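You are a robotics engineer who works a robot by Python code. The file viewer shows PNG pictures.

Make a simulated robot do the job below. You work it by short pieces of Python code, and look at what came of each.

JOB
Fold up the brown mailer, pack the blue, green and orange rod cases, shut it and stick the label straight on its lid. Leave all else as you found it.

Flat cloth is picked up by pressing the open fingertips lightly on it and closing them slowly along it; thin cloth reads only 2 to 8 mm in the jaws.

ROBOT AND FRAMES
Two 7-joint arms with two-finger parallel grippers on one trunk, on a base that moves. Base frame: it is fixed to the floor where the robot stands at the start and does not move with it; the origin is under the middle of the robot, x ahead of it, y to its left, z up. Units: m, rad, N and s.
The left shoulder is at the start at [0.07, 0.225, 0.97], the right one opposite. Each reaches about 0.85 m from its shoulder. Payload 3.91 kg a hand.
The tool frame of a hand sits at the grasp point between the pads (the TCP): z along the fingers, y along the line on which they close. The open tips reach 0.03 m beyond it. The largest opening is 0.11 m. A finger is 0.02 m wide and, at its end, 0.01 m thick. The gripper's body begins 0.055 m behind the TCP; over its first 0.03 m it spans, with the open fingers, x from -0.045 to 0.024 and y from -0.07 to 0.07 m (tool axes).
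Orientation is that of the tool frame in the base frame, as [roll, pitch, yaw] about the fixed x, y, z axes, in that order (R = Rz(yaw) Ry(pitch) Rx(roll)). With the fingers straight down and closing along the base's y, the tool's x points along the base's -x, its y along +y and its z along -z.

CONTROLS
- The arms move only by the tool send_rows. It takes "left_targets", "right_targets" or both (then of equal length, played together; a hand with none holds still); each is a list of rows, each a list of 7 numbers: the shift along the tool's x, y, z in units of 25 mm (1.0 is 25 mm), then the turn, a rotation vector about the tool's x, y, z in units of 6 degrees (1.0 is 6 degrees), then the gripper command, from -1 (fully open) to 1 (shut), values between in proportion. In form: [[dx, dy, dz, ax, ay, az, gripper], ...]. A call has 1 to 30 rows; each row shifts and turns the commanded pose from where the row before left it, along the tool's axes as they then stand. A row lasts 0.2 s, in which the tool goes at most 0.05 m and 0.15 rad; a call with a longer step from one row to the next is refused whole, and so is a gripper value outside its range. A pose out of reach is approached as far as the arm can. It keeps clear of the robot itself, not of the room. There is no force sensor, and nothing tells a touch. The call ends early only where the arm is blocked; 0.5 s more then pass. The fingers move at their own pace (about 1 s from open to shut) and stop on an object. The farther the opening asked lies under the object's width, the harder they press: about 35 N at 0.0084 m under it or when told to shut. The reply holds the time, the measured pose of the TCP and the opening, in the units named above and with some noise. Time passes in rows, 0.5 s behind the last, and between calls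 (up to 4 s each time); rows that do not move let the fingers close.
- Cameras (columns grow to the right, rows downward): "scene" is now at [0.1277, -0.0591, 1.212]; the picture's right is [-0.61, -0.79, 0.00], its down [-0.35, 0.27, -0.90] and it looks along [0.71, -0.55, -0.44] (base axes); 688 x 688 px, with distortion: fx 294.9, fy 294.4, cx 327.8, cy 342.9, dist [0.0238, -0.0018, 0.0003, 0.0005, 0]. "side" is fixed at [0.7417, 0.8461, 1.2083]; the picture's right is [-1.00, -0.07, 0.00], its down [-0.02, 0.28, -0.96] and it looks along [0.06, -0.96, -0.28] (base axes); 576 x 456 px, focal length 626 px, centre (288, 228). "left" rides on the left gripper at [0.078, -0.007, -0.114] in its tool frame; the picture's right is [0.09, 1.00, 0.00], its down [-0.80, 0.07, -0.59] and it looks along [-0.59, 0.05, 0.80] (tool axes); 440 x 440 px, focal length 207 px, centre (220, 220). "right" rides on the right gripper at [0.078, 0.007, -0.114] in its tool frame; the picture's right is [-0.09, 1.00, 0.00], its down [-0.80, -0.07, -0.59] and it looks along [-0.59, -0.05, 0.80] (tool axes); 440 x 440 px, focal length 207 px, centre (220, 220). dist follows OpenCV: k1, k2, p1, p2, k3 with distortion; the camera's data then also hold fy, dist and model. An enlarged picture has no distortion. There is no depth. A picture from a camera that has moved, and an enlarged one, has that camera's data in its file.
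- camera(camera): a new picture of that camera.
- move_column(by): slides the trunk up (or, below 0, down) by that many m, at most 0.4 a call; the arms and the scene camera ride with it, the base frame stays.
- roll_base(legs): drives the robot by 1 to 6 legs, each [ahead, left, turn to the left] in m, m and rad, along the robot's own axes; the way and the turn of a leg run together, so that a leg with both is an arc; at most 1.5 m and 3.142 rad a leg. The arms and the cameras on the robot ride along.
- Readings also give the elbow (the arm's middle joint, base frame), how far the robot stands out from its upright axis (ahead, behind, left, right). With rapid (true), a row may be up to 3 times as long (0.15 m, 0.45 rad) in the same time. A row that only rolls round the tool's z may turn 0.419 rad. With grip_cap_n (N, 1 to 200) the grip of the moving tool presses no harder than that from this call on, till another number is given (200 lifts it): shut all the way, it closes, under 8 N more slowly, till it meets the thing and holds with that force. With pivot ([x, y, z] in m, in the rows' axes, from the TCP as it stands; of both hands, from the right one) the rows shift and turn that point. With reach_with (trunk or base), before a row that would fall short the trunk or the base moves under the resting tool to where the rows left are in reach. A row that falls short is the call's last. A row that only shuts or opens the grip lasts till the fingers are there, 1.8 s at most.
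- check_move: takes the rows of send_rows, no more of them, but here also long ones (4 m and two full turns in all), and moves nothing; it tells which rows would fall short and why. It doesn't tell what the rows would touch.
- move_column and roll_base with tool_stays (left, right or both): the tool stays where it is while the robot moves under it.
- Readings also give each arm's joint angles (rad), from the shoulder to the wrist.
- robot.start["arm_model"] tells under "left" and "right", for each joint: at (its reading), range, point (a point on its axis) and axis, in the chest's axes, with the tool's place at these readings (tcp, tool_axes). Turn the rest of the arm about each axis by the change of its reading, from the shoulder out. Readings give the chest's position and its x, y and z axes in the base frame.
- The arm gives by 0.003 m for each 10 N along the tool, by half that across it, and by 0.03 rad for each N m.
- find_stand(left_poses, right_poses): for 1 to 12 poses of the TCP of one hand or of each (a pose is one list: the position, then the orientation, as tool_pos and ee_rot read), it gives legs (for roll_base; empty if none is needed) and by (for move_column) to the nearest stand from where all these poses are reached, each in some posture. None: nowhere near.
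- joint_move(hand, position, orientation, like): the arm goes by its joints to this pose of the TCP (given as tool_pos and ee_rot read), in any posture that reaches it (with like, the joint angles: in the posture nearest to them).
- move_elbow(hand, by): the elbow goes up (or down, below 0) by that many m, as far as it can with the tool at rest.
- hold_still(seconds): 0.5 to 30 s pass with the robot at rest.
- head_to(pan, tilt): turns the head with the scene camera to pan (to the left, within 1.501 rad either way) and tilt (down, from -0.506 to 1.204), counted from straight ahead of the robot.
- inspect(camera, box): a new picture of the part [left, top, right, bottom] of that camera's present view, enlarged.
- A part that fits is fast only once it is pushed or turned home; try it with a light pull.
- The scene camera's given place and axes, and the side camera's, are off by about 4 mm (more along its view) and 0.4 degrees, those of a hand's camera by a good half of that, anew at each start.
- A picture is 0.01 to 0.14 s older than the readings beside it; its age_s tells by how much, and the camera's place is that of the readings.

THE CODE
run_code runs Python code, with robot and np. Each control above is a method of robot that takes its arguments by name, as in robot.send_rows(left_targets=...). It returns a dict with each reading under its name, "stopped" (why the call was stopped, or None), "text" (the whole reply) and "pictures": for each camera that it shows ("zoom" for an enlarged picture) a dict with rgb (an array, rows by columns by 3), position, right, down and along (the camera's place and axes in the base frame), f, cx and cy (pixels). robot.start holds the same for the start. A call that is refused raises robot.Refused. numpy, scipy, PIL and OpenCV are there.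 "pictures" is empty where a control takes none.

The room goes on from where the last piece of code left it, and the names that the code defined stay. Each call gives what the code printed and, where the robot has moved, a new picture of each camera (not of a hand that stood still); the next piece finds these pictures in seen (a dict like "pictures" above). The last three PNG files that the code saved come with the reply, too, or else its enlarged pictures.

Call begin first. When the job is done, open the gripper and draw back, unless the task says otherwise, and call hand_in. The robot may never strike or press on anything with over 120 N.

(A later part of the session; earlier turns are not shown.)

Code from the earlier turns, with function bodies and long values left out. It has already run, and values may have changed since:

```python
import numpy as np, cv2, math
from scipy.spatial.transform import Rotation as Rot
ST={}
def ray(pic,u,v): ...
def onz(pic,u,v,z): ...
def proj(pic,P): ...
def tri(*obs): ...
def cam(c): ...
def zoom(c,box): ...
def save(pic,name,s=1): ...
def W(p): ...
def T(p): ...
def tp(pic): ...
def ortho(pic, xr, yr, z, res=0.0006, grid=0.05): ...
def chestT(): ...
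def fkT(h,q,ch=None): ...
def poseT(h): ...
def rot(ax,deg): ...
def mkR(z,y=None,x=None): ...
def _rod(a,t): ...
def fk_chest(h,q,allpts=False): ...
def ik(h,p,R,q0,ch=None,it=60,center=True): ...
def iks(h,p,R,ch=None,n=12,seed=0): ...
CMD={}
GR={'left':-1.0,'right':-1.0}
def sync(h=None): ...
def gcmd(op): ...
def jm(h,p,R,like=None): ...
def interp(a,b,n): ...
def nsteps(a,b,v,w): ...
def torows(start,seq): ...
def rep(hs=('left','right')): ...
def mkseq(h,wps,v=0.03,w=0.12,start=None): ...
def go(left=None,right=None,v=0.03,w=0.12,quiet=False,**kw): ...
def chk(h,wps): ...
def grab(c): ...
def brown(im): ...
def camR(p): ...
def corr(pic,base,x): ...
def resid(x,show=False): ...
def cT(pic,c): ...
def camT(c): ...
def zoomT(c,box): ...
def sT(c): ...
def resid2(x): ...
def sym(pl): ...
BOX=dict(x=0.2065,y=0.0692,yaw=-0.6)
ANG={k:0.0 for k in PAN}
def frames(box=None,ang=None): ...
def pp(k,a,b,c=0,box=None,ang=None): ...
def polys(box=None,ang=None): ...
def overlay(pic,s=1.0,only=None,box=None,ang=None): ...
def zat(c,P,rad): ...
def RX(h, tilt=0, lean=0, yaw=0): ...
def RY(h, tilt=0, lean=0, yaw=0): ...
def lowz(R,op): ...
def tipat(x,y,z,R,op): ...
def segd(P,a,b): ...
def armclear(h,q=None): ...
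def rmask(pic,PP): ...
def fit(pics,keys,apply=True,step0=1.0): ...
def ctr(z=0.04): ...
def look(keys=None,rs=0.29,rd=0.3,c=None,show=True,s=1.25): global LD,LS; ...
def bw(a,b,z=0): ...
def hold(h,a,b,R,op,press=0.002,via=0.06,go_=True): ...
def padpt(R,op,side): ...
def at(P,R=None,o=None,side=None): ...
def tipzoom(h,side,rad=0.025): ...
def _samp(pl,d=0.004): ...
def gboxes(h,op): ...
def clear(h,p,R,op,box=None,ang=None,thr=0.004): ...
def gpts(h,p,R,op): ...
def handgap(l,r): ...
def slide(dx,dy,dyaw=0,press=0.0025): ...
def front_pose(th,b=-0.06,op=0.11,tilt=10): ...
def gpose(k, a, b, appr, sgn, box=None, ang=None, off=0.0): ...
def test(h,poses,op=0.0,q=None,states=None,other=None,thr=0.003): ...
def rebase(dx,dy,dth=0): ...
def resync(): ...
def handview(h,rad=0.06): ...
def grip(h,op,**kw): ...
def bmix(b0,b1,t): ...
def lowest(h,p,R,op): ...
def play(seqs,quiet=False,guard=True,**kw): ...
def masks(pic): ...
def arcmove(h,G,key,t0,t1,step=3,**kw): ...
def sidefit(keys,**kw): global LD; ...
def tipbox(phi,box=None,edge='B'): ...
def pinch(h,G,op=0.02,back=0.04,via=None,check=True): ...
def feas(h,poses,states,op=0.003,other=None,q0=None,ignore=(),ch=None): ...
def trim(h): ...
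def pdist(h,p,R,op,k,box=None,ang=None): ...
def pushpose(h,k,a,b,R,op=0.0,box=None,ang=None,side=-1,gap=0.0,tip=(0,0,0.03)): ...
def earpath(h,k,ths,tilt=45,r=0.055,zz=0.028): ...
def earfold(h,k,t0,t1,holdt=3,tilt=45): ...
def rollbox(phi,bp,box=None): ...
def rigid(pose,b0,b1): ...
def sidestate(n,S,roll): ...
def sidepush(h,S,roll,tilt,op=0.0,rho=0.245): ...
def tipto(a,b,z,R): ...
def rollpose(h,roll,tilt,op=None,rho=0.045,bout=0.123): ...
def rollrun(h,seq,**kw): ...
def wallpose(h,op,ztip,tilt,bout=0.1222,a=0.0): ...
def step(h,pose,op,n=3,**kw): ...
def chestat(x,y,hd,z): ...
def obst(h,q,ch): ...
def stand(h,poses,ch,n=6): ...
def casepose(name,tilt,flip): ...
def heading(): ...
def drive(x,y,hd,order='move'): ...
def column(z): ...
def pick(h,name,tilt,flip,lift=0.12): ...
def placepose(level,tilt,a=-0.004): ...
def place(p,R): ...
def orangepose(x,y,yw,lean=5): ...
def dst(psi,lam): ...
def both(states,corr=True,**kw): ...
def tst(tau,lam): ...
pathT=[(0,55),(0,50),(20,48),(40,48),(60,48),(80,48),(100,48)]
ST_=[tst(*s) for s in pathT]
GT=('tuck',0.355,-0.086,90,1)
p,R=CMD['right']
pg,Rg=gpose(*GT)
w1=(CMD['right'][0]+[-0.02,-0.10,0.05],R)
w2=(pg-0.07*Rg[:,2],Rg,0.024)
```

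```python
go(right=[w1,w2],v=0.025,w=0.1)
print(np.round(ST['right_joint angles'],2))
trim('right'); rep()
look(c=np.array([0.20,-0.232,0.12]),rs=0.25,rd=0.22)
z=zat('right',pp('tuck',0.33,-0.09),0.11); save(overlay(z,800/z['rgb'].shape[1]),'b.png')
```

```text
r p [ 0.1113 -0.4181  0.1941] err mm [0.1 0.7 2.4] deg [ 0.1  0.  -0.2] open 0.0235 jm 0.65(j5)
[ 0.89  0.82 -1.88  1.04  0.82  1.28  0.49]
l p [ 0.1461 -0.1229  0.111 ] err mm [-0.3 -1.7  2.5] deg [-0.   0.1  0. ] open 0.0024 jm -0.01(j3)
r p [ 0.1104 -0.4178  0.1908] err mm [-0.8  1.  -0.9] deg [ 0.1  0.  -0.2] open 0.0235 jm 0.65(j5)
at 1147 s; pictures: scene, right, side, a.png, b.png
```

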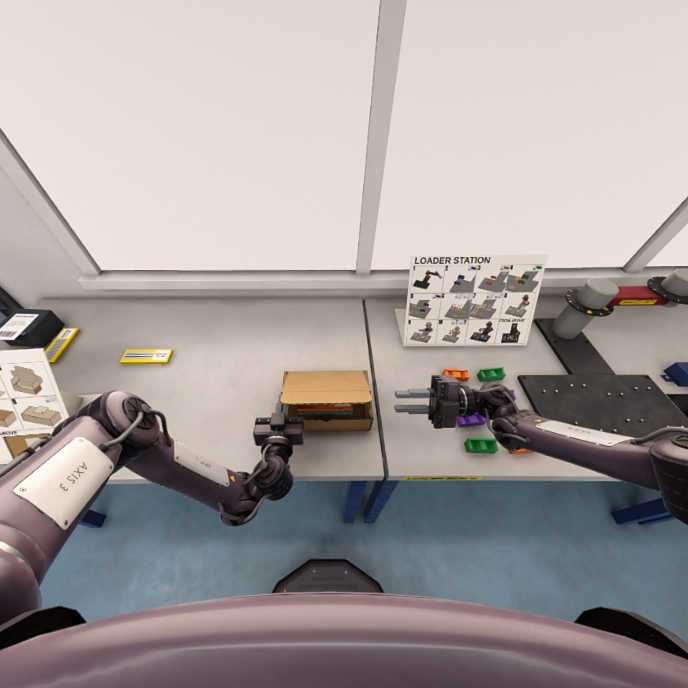

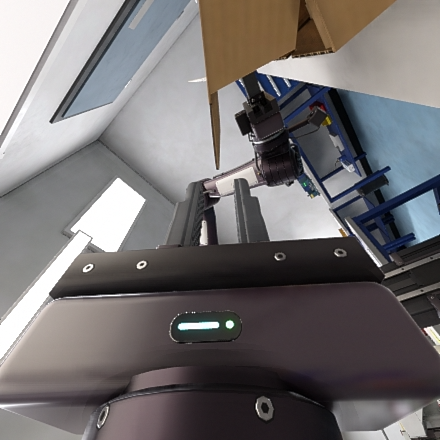

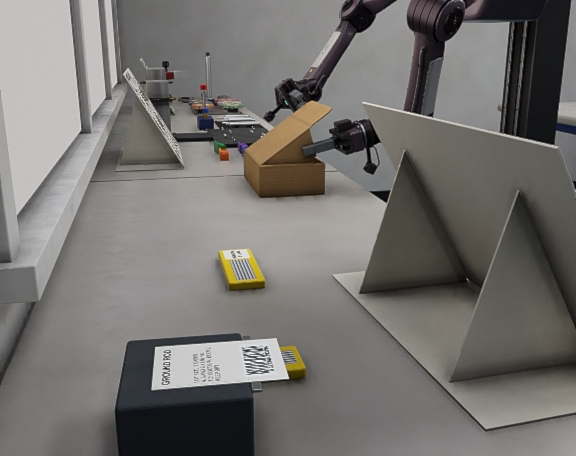

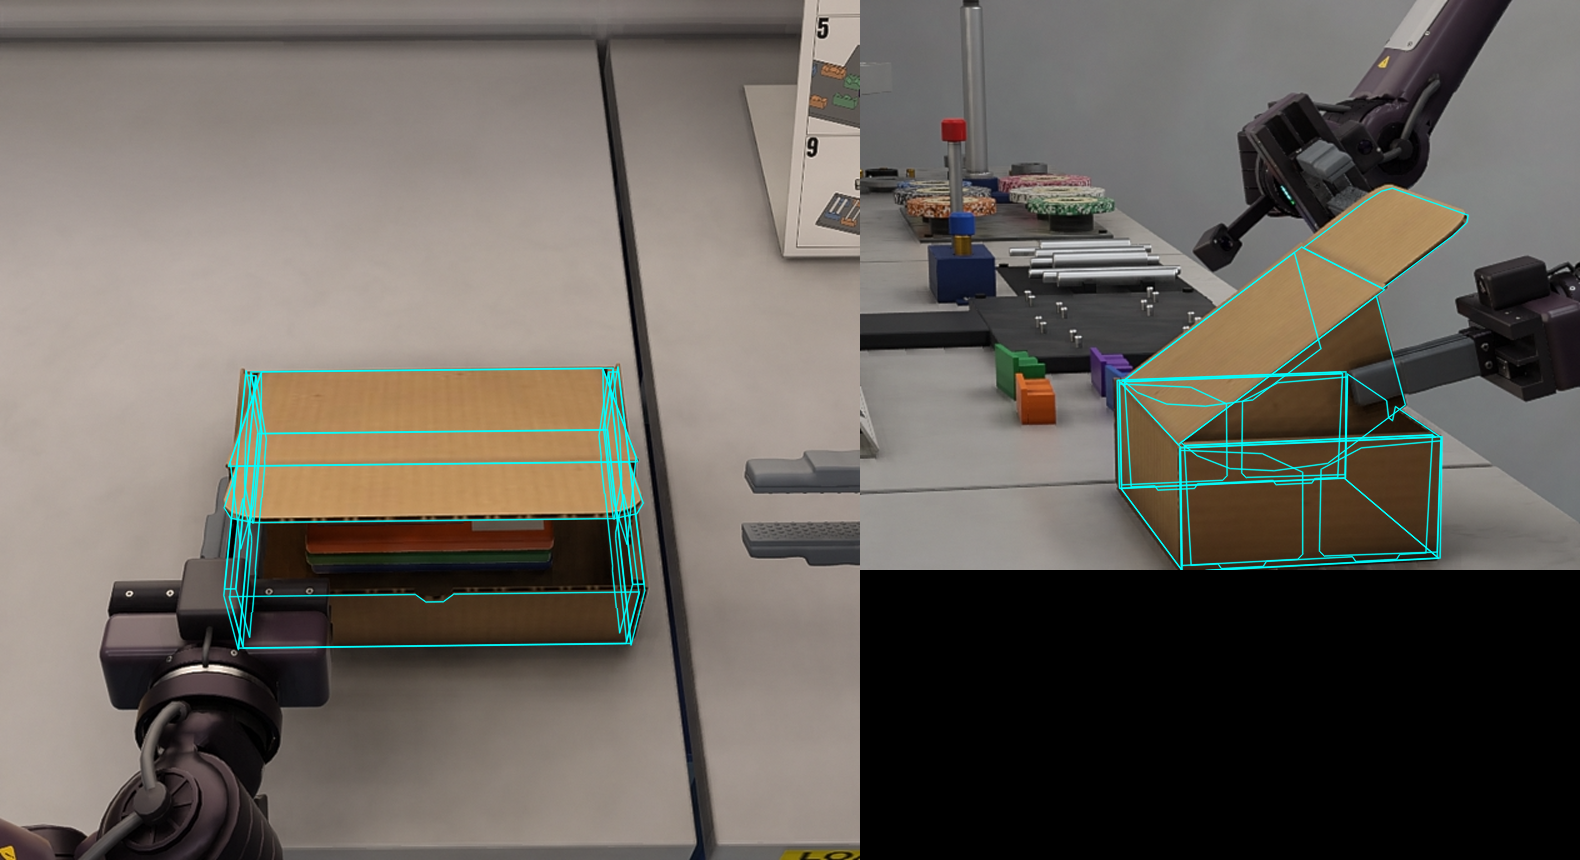

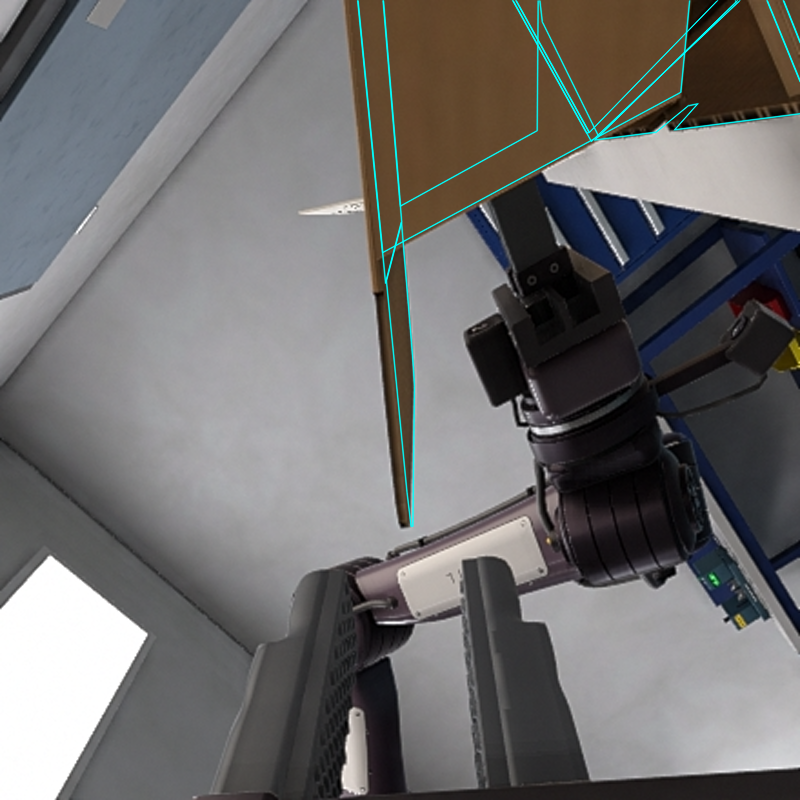

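```python
ANG['lid']=54.6
pg,Rg=gpose(*GT)
go(right=(pg,Rg),v=0.01)
grip('right',0.0,grip_cap_n=15)
assert 0.001<ST['right_opening']<0.0045
grip('left',0.018)
p,R=CMD['left']
go(left=(p-0.08*R[:,2],R),v=0.015)
w1=(CMD['left'][0]+[0.0,0.11,0.06],R)
RL=RX('left',35)
w2=(tipto(-0.02,0.17,0.20,RL),RL,0.0)
test('left',interp(CMD['left'],w1,2)+interp(w1,w2[:2],6),op=0.018,thr=0.015)
chk('left',[w1,w2])
```

```text
r p [ 0.1136 -0.3498  0.1923] err mm [ 2.2 -1.  -0.6] deg [ 0.2  0.1 -0.3] open 0.0235 jm 0.55(j3)
r p [ 0.1125 -0.349   0.1932] err mm [ 1.1 -0.2  0.3] deg [ 0.  -0.  -0.4] open 0.0021 jm 0.55(j3)
l p [ 0.1464 -0.1227  0.111 ] err mm [ 0.1 -1.5  2.5] deg [ 0.   0.1 -0.1] open 0.0175 jm -0.01(j3)
l p [ 0.067  -0.1243  0.1277] err mm [-1.4 -2.4  1.2] deg [ 0.1  0.2 -0.1] open 0.0175 jm -0.00(j5)
0 p[ 0.068 -0.067  0.157] e0.000 m0.53(j5) {}
1 p[ 0.068 -0.012  0.187] e0.000 m0.54(j4) {}
2 p[ 0.087 -0.017  0.193] e0.000 m0.49(j4) {}
3 p[ 0.105 -0.023  0.199] e0.000 m0.48(j4) {}
4 p[ 0.124 -0.028  0.206] e0.000 m0.55(j4) {}
5 p[ 0.142 -0.034  0.212] e0.000 m0.69(j4) {}
6 p[ 0.161 -0.039  0.218] e0.000 m0.59(j5) {}
7 p[ 0.179 -0.045  0.225] e0.000 m0.44(j5) {}
every row is in reach
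at 1154 s; pictures: scene, right, left, side
```

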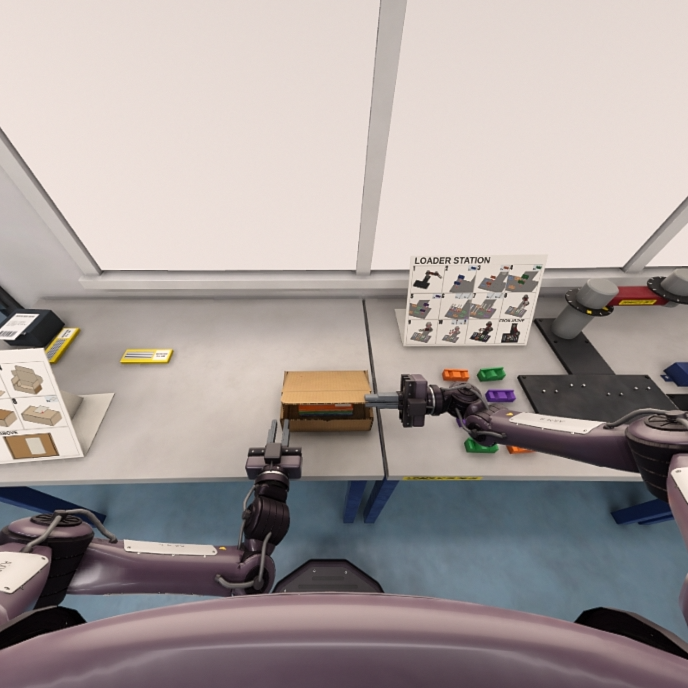

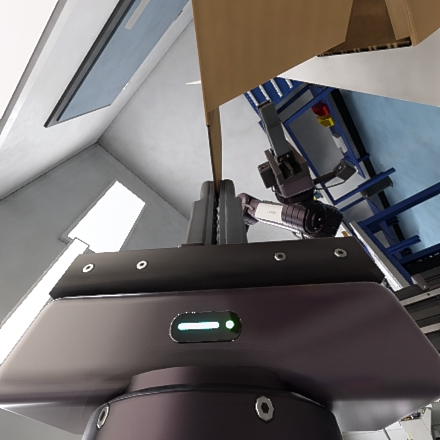

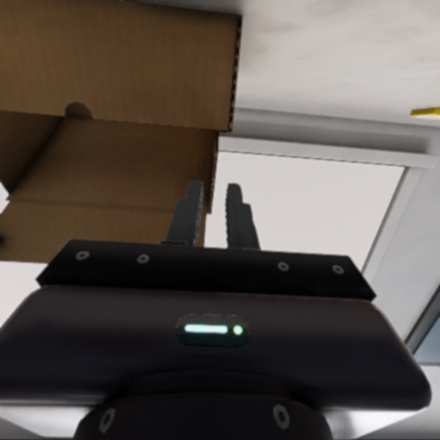

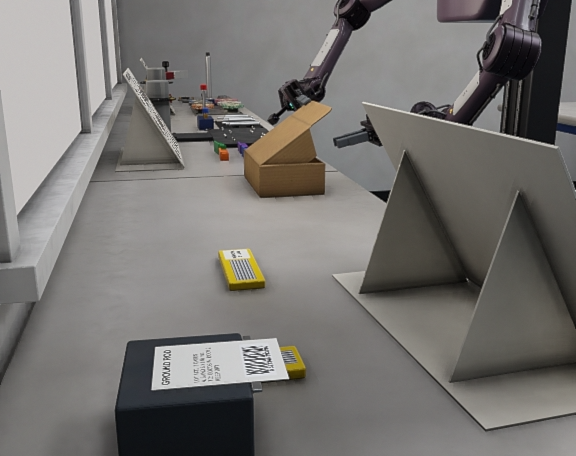

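```python
go(left=[w1,w2],v=0.025,w=0.1)
print(np.round(ST['left_joint angles'],2))
S=[tst(t,54.6) for t in (20,40,60,80,90,98)]
test('right',[gpose(*GT,box=b,ang=a) for b,a in S],op=0.0022,states=S,thr=0.012)
def one(h,G,states,corr=True,**kw):
    o=CMD[h][0]-poseT(h)[0] if corr else np.zeros(3)
    seq=[]
    for b,a in states:
        p,R=gpose(*G,box=b,ang=a); seq.append((p+o,R,GR[h]))
    r=play({h:seq},**kw); ANG.update(states[-1][1])
    print('  true err',h,((poseT(h)[0]-gpose(*G)[0])*1000).round(1)); return r
one('right',GT,[tst(t,54.6) for t in np.linspace(3,55,18)],corr=False)
look(c=np.array([0.20,-0.232,0.12]),rs=0.25,rd=0.22)
```

```text
l p [ 0.1787 -0.0449  0.2261] err mm [-0.5  0.1  1.5] deg [-0.2 -0.   0.3] open 0.0 jm 0.36(j5)
[ 1.22  0.87 -1.43  1.37 -1.11  0.35  0.5 ]
0 p[ 0.103 -0.349  0.175] e0.000 m0.82(j6) {'tip+:tuck': -0.0, 'fing+:tuck': 7.0, 'tip-:tuck': -0.0, 'fing-:tuck': 7.0}
1 p[ 0.101 -0.349  0.156] e0.000 m0.79(j6) {'tip+:tuck': -0.0, 'fing+:tuck': 7.0, 'tip-:tuck': -0.0, 'fing-:tuck': 7.0}
2 p[ 0.106 -0.349  0.137] e0.000 m0.74(j6) {'tip+:tuck': -0.0, 'fing+:tuck': 7.0, 'tip-:tuck': -0.0, 'fing-:tuck': 7.0}
3 p[ 0.117 -0.349  0.121] e0.000 m0.68(j6) {'tip+:tuck': -0.0, 'fing+:tuck': 7.0, 'tip-:tuck': -0.0, 'fing-:tuck': 7.0}
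4 p[ 0.125 -0.349  0.115] e0.000 m0.64(j6) {'tip+:tuck': -0.0, 'fing+:tuck': 7.0, 'tip-:tuck': -0.0, 'fing-:tuck': 7.0, 'tip+:dR': 9.3, 'fing+:dR': 5.0}
5 p[ 0.131 -0.349  0.111] e0.000 m0.60(j6) {'tip+:tuck': -0.0, 'fing+:tuck': 7.0, 'tip-:tuck': -0.0, 'fing-:tuck': 7.0, 'tip+:dR': 2.7, 'fing+:dR': 1.9}
r p [ 0.1039 -0.3483  0.1409] err mm [-0.4  0.6 -0.7] deg [0.1 0.6 0.2] open 0.0028 jm 0.34(j5)
  true err right [-0.4  0.6 -0.7]
at 1164 s; pictures: scene, right, left, side, a.png
```

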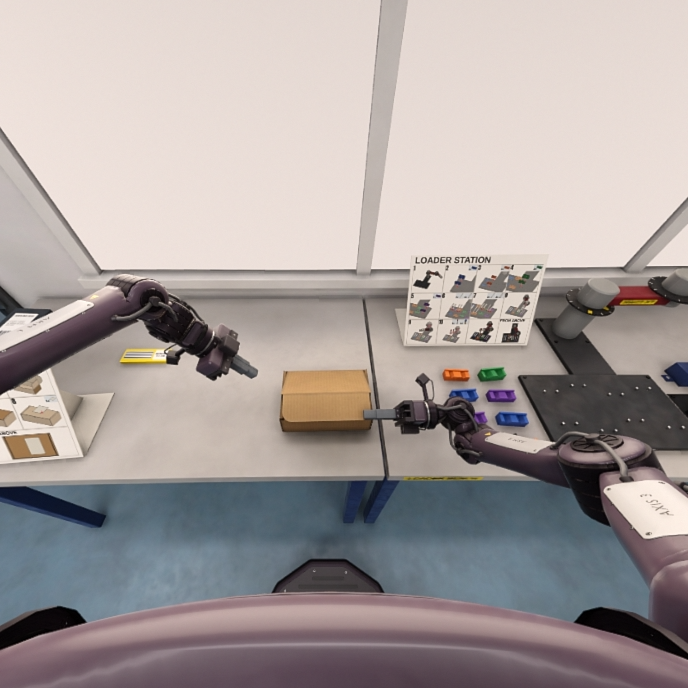

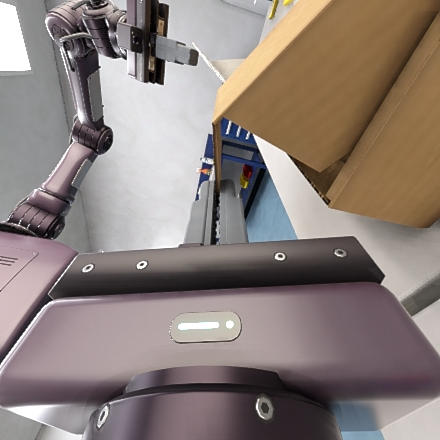

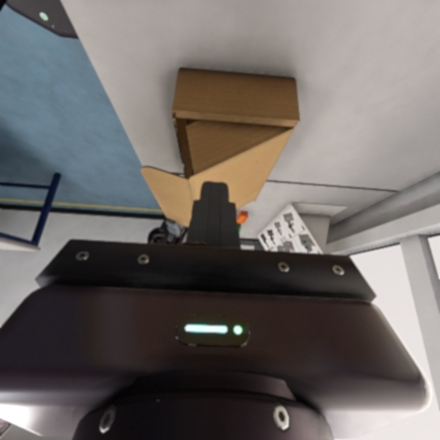

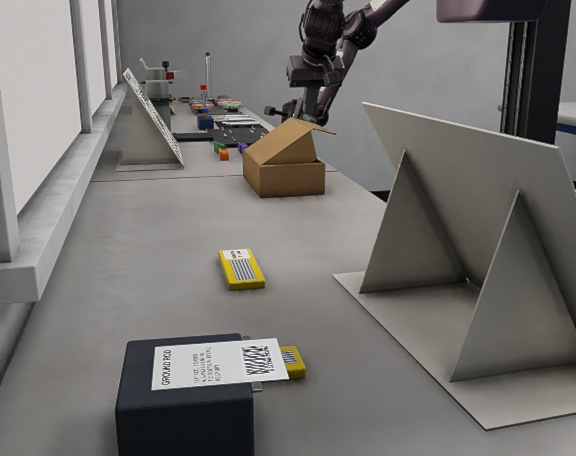

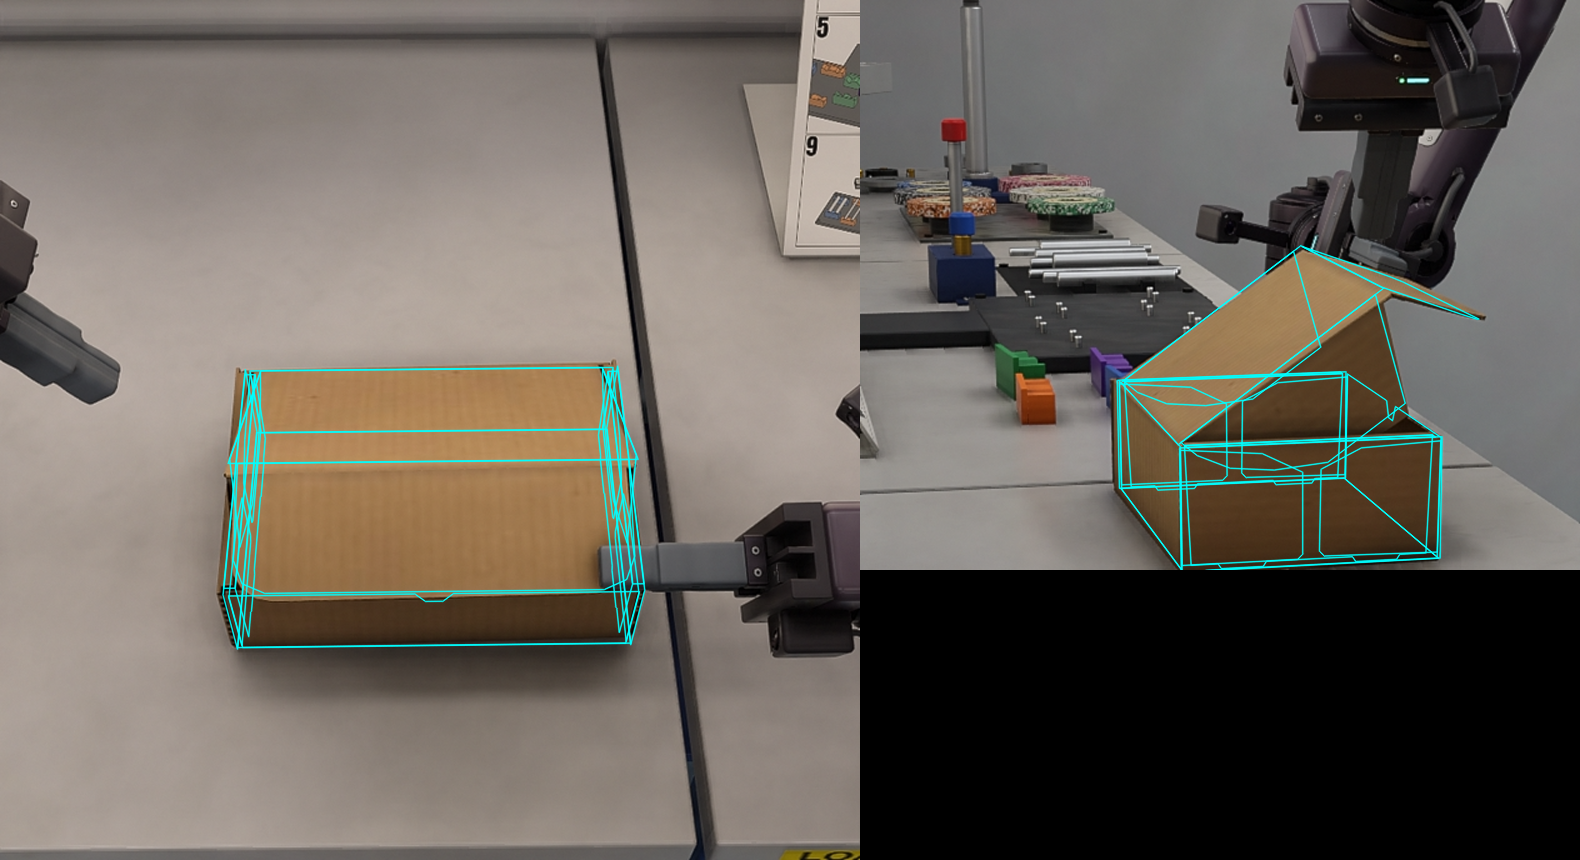

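```python
one('right',GT,[tst(t,54.6) for t in np.linspace(58,97,14)],corr=False)
print(np.round(ST['right_joint angles'],2))
B0=dict(BOX);A0=dict(ANG)
look(['x','y','yaw','lid','tuck'],c=np.array([0.20,-0.232,0.12]),rs=0.25,rd=0.22)
```

```text
r p [ 0.1313 -0.3486  0.1114] err mm [0.9 0.  0.2] deg [0.2 0.7 0.1] open 0.0026 jm 0.26(j4)
  true err right [0.9 0.  0.2]
[ 0.65  0.28 -1.59  0.3   0.92  1.56 -1.07]
fit {'x': 0.2046, 'y': -0.2286, 'yaw': 1.6, 'lid': 54.6, 'tuck': 94.0} cost 3528
at 1167 s; pictures: scene, right, side, a.png
```

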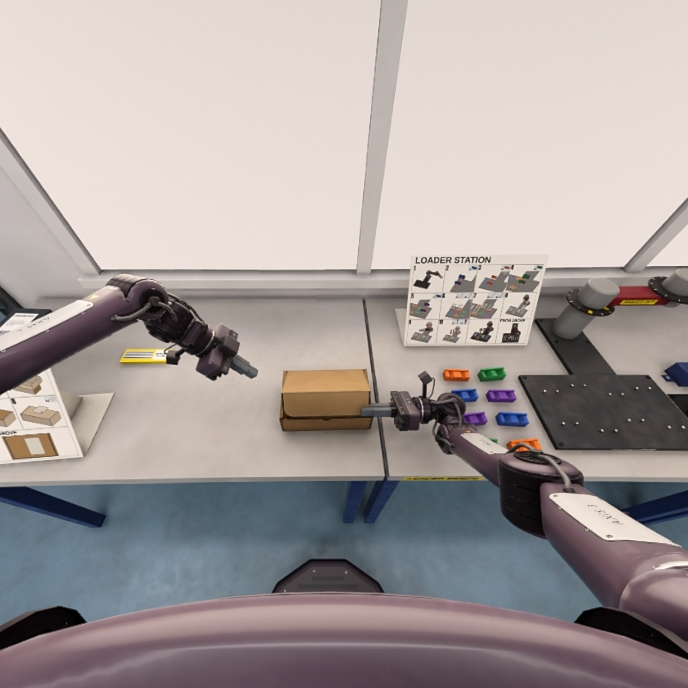

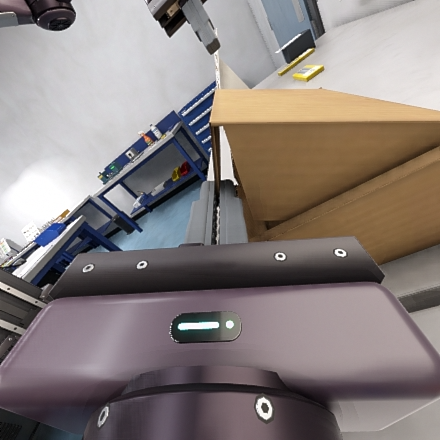

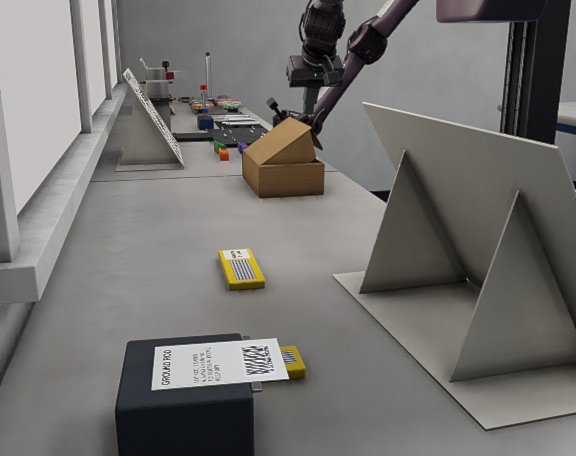

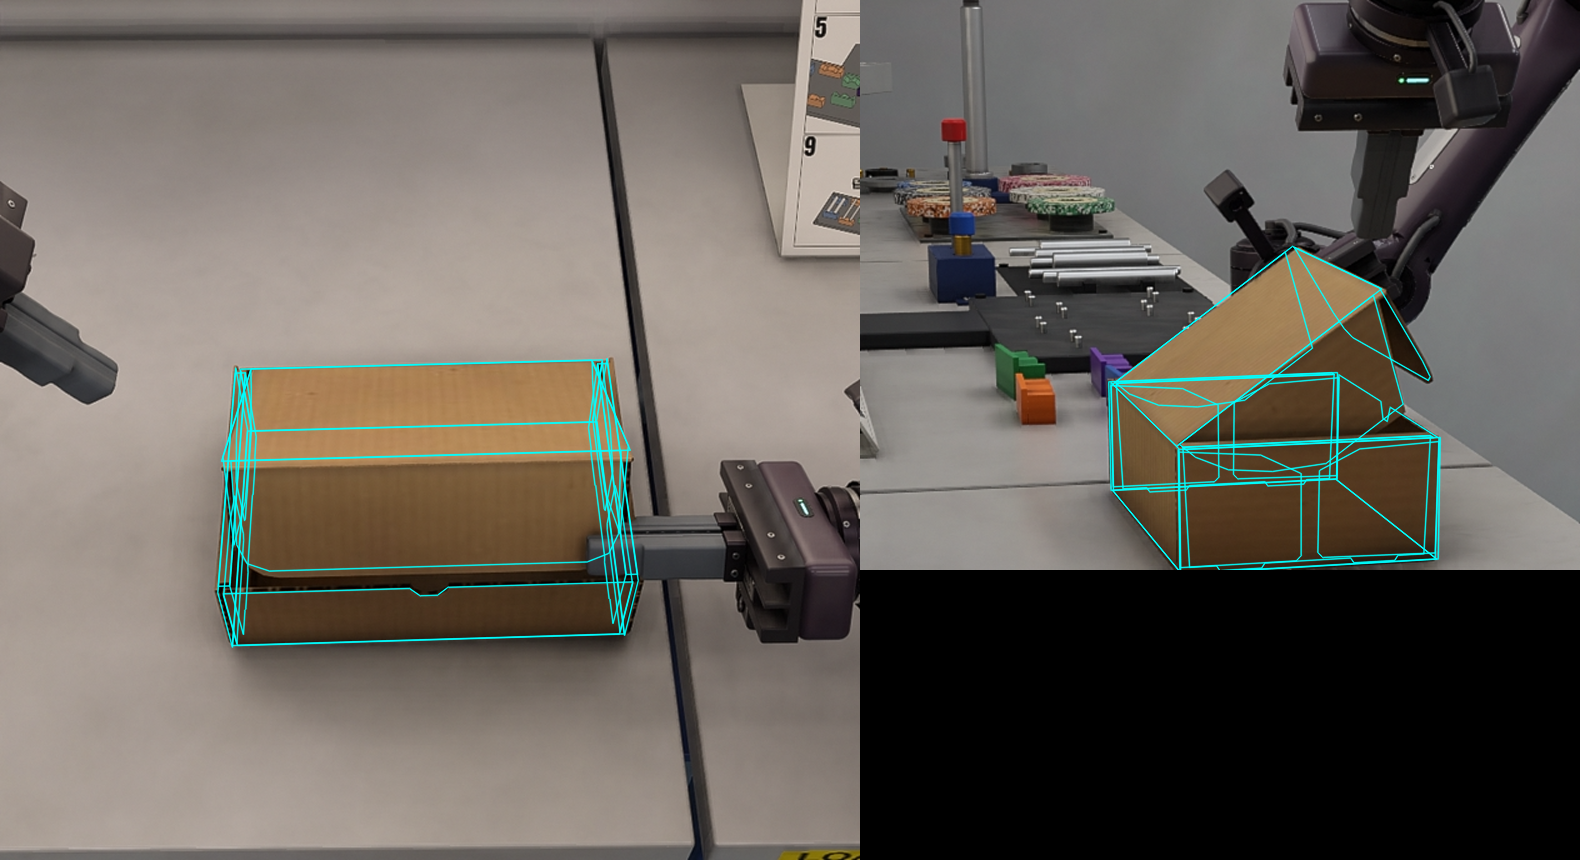

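```python
RL=RX('left',30)
pl=pushpose('left','lid',0.268,0.015,RL,gap=0.002)
up=(pl[0]+[0,0.02,0.05],RL)
test('left',[up,pl],thr=0.015,other=(*CMD['right'],0.003))
go(left=up,v=0.02,quiet=True); trim('left'); go(left=pl,v=0.008)
Bn=dict(BOX);An=dict(ANG)
play({'right':[(*gpose(*GT,box=B0,ang=dict(A0,tuck=t)),GR['right']) for t in np.linspace(94,70,9)]})
grip('right',0.02)
p,R=CMD['right']; go(right=(p-0.05*R[:,2],R),v=0.012)
ANG['tuck']=65
look(['x','y','yaw','lid','tuck'],c=np.array([0.20,-0.232,0.12]),rs=0.25,rd=0.22)
```

```text
0 p[ 0.192 -0.179  0.228] e0.000 m0.46(j5) {} gap 0.1528
1 p[ 0.192 -0.199  0.178] e0.000 m0.48(j5) {'tip+:lid': 7.4, 'tip-:lid': 2.0} gap 0.1114
l p [ 0.1911 -0.1992  0.179 ] err mm [-1.  -0.3  0.6] deg [-0.1  0.1  0.1] open 0.0 jm 0.44(j5)
r p [ 0.1115 -0.3504  0.1296] err mm [ 0.6 -1.6  1. ] deg [ 0.4  0.2 -0.2] open 0.0024 jm 0.29(j5)
r p [ 0.1112 -0.3481  0.1296] err mm [0.2 0.7 1. ] deg [-0.1  0.4  0. ] open 0.0204 jm 0.28(j5)
r p [ 0.1105 -0.397   0.1287] err mm [-0.9  1.8  0.1] deg [ 0.  -0.1  0. ] open 0.0204 jm 0.41(j5)
fit {'x': 0.2021, 'y': -0.2336, 'yaw': 0.5, 'lid': 52.6, 'tuck': 62.0} cost 4068
at 1177 s; pictures: scene, right, left, side, a.png
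```

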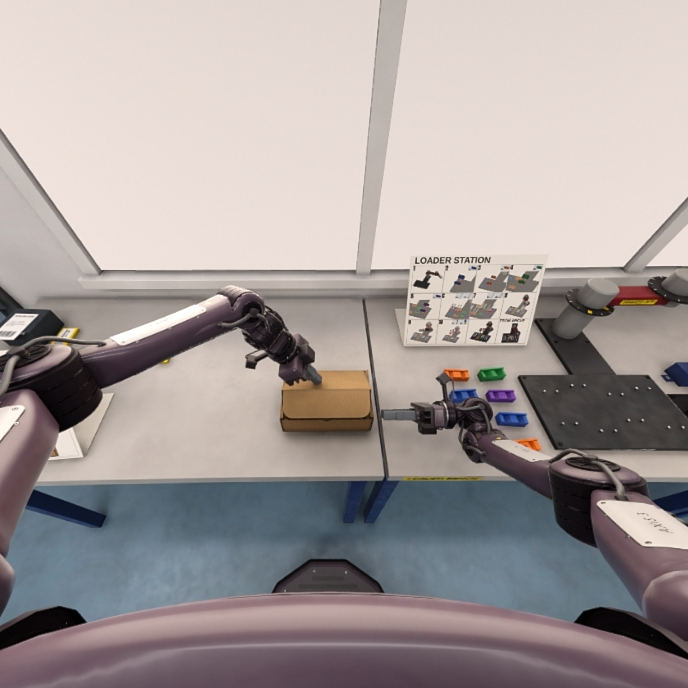

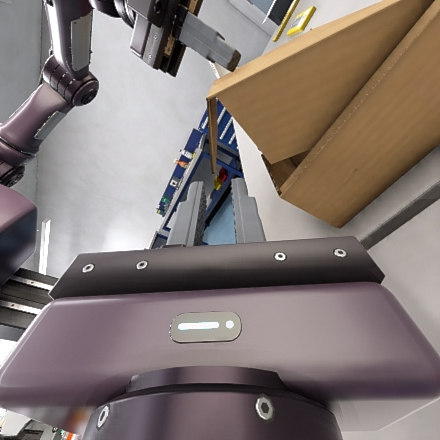

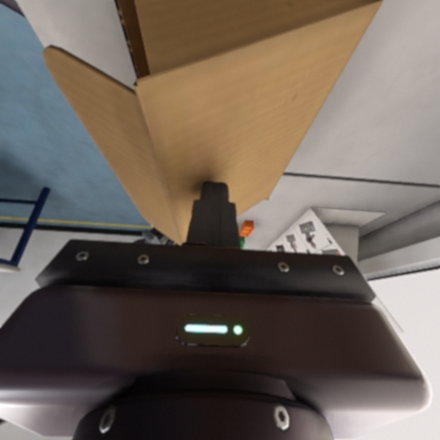

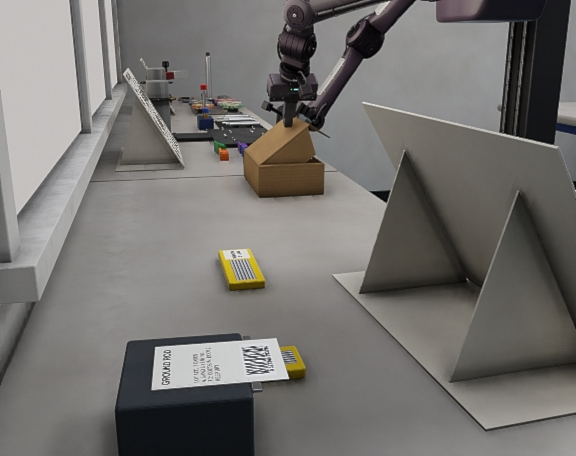

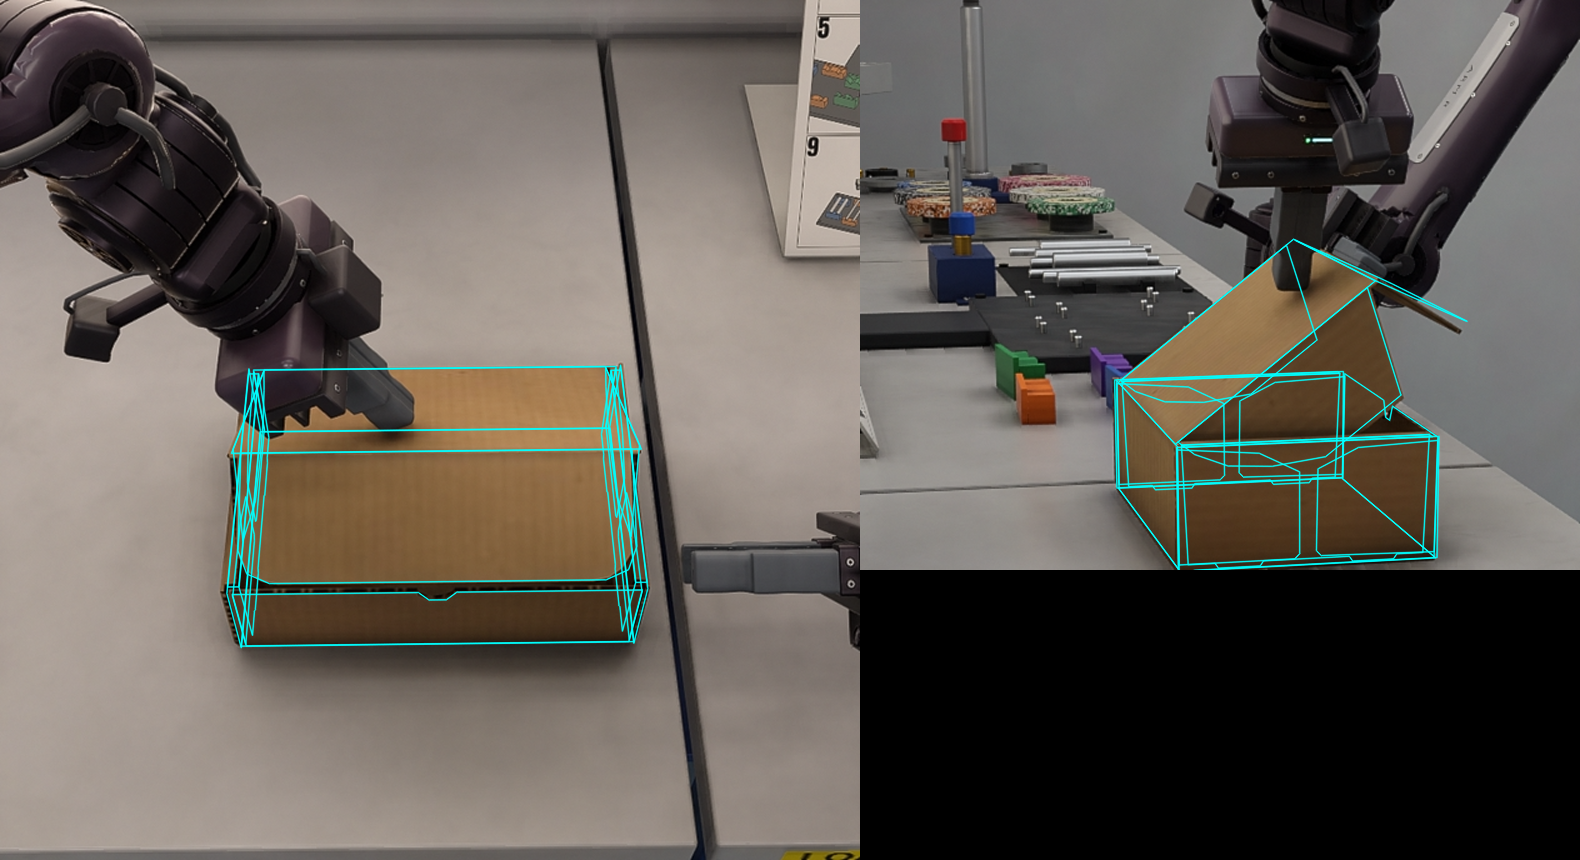

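```python
BOX.update(x=0.2021,y=-0.2318,yaw=0.6); ANG.update(lid=53.8,tuck=65,dL=88,dR=88)
def minrot(R,z):
    z=np.array(z,float); z/=np.linalg.norm(z); ax=np.cross(R[:,2],z); s=np.linalg.norm(ax)
    return Rot.from_rotvec(ax/s*math.atan2(s,R[:,2]@z)).as_matrix()@R
plan=[(65,53.8,0.042),(80,54,0.042),(95,54,0.042),(105,55,0.042),(105,60,0.042),(105,64,0.040),(105,68,0.035),(104,72,0.028)]
S=[tst(t,l) for t,l,_ in plan]
for z in ((0.62,0.6,-0.5),(0.7,0.6,-0.35),(0.75,0.4,-0.5)):
  z=np.array(z)/np.linalg.norm(z)
  for nm,xx in (('up',(0,0,1)),('out',(0.3,-1,0.3))):
    xx=np.array(xx,float); xx-=z*(xx@z); xx/=np.linalg.norm(xx); R=np.c_[xx,np.cross(z,xx),z]
    P=[pushpose('right','tuck',0.299+t,-0.01,R,0.0,*s) for s,(_,_,t) in zip(S,plan)]
    L=[pushpose('left','lid',0.268,0.015,RL,0.0,*s) for s in S]
    print(z.round(2),nm,feas('right',P,S,op=0.0,q0=ST['right_joint angles'],ignore=('tip:tuck',)),'gap',min(handgap((*l,0),(*r,0)) for l,r in zip(L,P)),'rot',np.degrees(Rot.from_matrix(R@CMD['right'][1].T).magnitude()).round())
```

```text
[ 0.62  0.6  -0.5 ] up ('m0.58 e0.000', array([ 1. ,  0.8, -2. ,  1.9,  0.3, -0.4, -2. ]), {}, None, None) gap 0.0375 rot 67.0
[ 0.62  0.6  -0.5 ] out ('m0.64 e0.000', array([ 0.9,  0.8, -1.8,  1.9,  0.3, -0.4, -0.6]), {}, None, None) gap 0.0373 rot 70.0
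[ 0.71  0.61 -0.35] up ('m0.59 e0.000', array([ 0.9,  0.8, -2. ,  1.8,  0.6, -0.3, -2.2]), {}, None, None) gap 0.0379 rot 69.0
[ 0.71  0.61 -0.35] out ('m0.71 e0.000', array([ 0.7,  0.8, -1.8,  1.8,  0.5, -0.3, -0.8]), {}, None, None) gap 0.0366 rot 64.0
[ 0.76  0.41 -0.51] up ('m0.55 e0.000', array([ 0.9,  0.7, -2. ,  1.9,  0.6, -0.7, -2.1]), {}, None, None) gap 0.0382 rot 75.0
[ 0.76  0.41 -0.51] out ('m0.63 e0.000', array([ 0.8,  0.7, -1.8,  1.9,  0.5, -0.7, -0.8]), {}, None, None) gap 0.0369 rot 79.0
at 1177 s; pictures: none, as the robot has not moved
```

```python
z=np.array((0.7,0.6,-0.35)); z/=np.linalg.norm(z); xx=np.array((0.3,-1,0.3)); xx=xx-z*(xx@z); xx/=np.linalg.norm(xx); RP=np.c_[xx,np.cross(z,xx),z]
def rp(tau,lam,t,gap=0.0): return pushpose('right','tuck',0.299+t,-0.01,RP,0.0,*tst(tau,lam),gap=gap)
def lp(lam,gap=0.0,a=0.268): return pushpose('left','lid',a,0.015,RL,0.0,*tst(ANG['tuck'],lam),gap=gap)
p0=rp(65,53.8,0.042,gap=0.02)
w1=(np.array([0.05,-0.40,0.17]),CMD['right'][1],0.0); w2=(p0[0]+[-0.02,-0.03,0.01],RP)
test('right',interp(CMD['right'],w1[:2],2)+interp(w1[:2],w2,5)+[p0],thr=0.012,other=(*CMD['left'],0))
go(right=[w1,w2,p0],v=0.02,w=0.1); trim('right'); rep()
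play({'right':[(*rp(t,54,0.042),1.0) for t in np.linspace(60,88,12)]})
ANG['tuck']=88
look(c=np.array([0.20,-0.232,0.12]),rs=0.25,rd=0.18)
```

```text
0 p[ 0.081 -0.399  0.149] e0.000 m0.71(j6) {} gap 0.1713
1 p[ 0.05 -0.4   0.17] e0.000 m0.78(j6) {} gap 0.1893
2 p[ 0.053 -0.378  0.174] e0.000 m1.03(j4) {} gap 0.1698
3 p[ 0.056 -0.356  0.178] e0.000 m0.87(j4) {} gap 0.1519
4 p[ 0.06  -0.335  0.182] e0.000 m0.72(j4) {} gap 0.1357
5 p[ 0.063 -0.313  0.185] e0.000 m0.60(j4) {} gap 0.1176
6 p[ 0.066 -0.291  0.189] e0.000 m0.52(j4) {} gap 0.0988
7 p[ 0.086 -0.261  0.179] e0.000 m0.61(j4) {} gap 0.0712
r p [ 0.0873 -0.2596  0.1789] err mm [ 1.1  1.5 -0.3] deg [0.3 0.  0.1] open 0.0002 jm 0.55(j3)
l p [ 0.1925 -0.1991  0.1792] err mm [ 0.4 -0.2  0.8] deg [-0.1 -0.   0.1] open 0.0 jm 0.44(j5)
r p [ 0.0859 -0.2611  0.1777] err mm [-0.3 -0.  -1.5] deg [0.2 0.1 0. ] open 0.0002 jm 0.61(j3)
r p [ 0.1025 -0.2602  0.1452] err mm [-1.7  0.6  0.2] deg [0.3 0.  0.2] open 0.0001 jm 0.63(j3)
at 1185 s; pictures: scene, right, side, a.png
```

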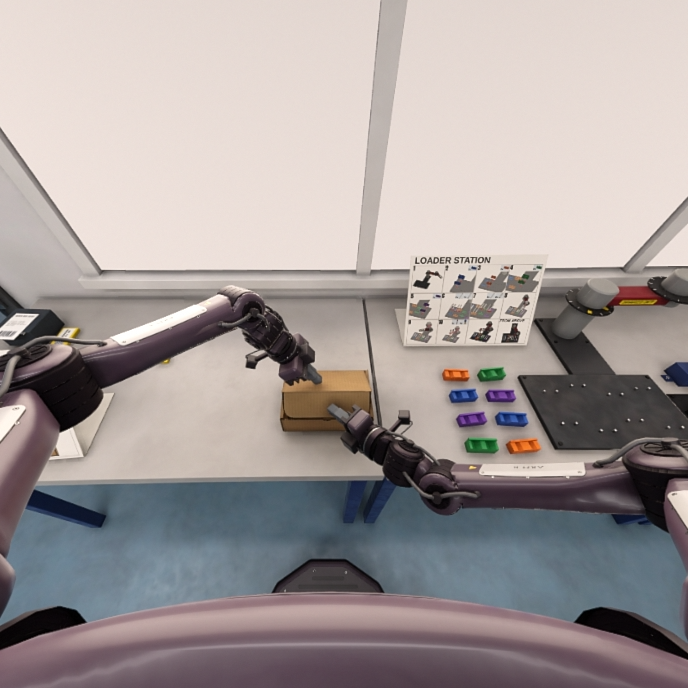

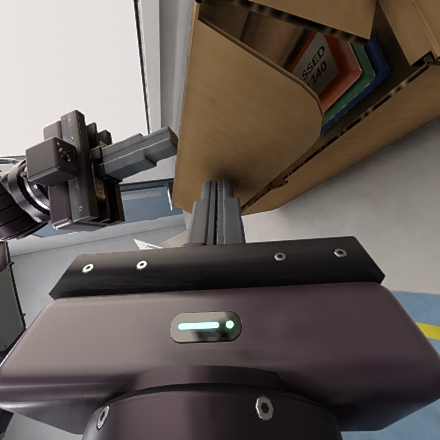

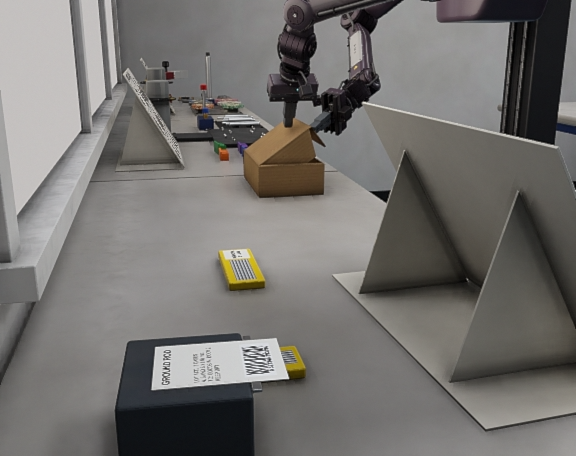

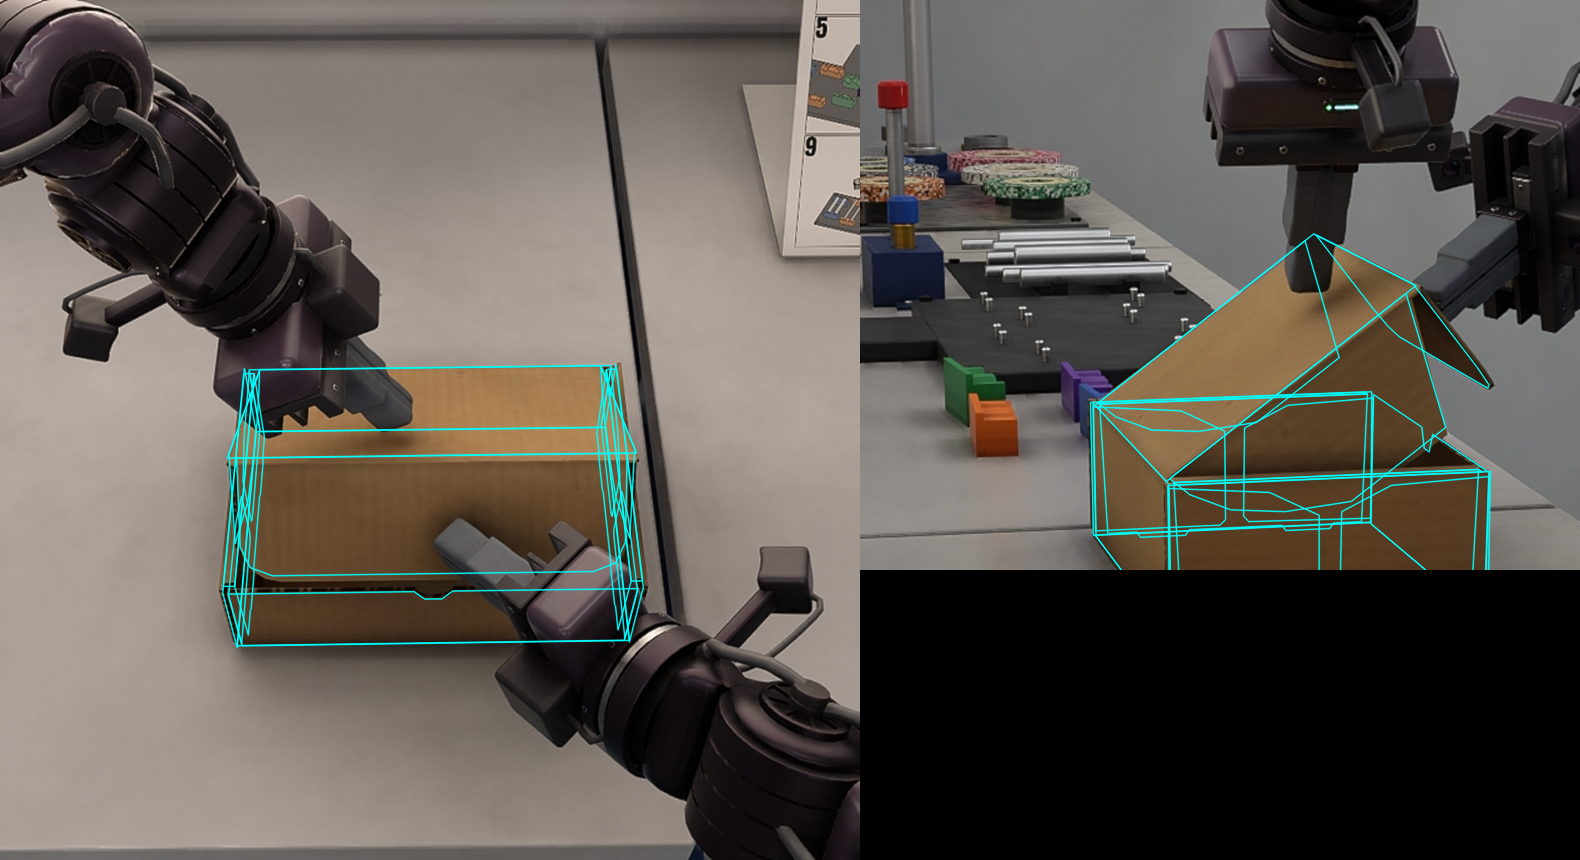

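```python
sq=[(t,54.3,0.042) for t in np.linspace(90,104,7)]+[(106,55,0.042),(107,56,0.042),(107,57.5,0.042),(107,59,0.042)]
def duo(sq,**kw):
    r=play({'right':[(*rp(*s),1.0) for s in sq],'left':[(*lp(s[1]),1.0) for s in sq]},**kw); ANG.update(tuck=sq[-1][0],lid=sq[-1][1]); return r
duo(sq)
look(c=np.array([0.18,-0.232,0.10]),rs=0.2,rd=0.15)
z=zat('right',pp('tuck',0.36,-0.085),0.06); save(overlay(z,800/z['rgb'].shape[1],only=['tuck','F']),'b.png')
```

```text
r p [ 0.1126 -0.2611  0.123 ] err mm [ 0.2 -0.3  0.4] deg [ 0.   0.  -0.2] open 0.0001 jm 0.64(j3)
l p [ 0.1825 -0.2016  0.1706] err mm [-0.4  0.4  1.3] deg [-0.1  0.1  0.1] open 0.0 jm 0.46(j5)
at 1188 s; pictures: scene, right, left, side, a.png, b.png
```

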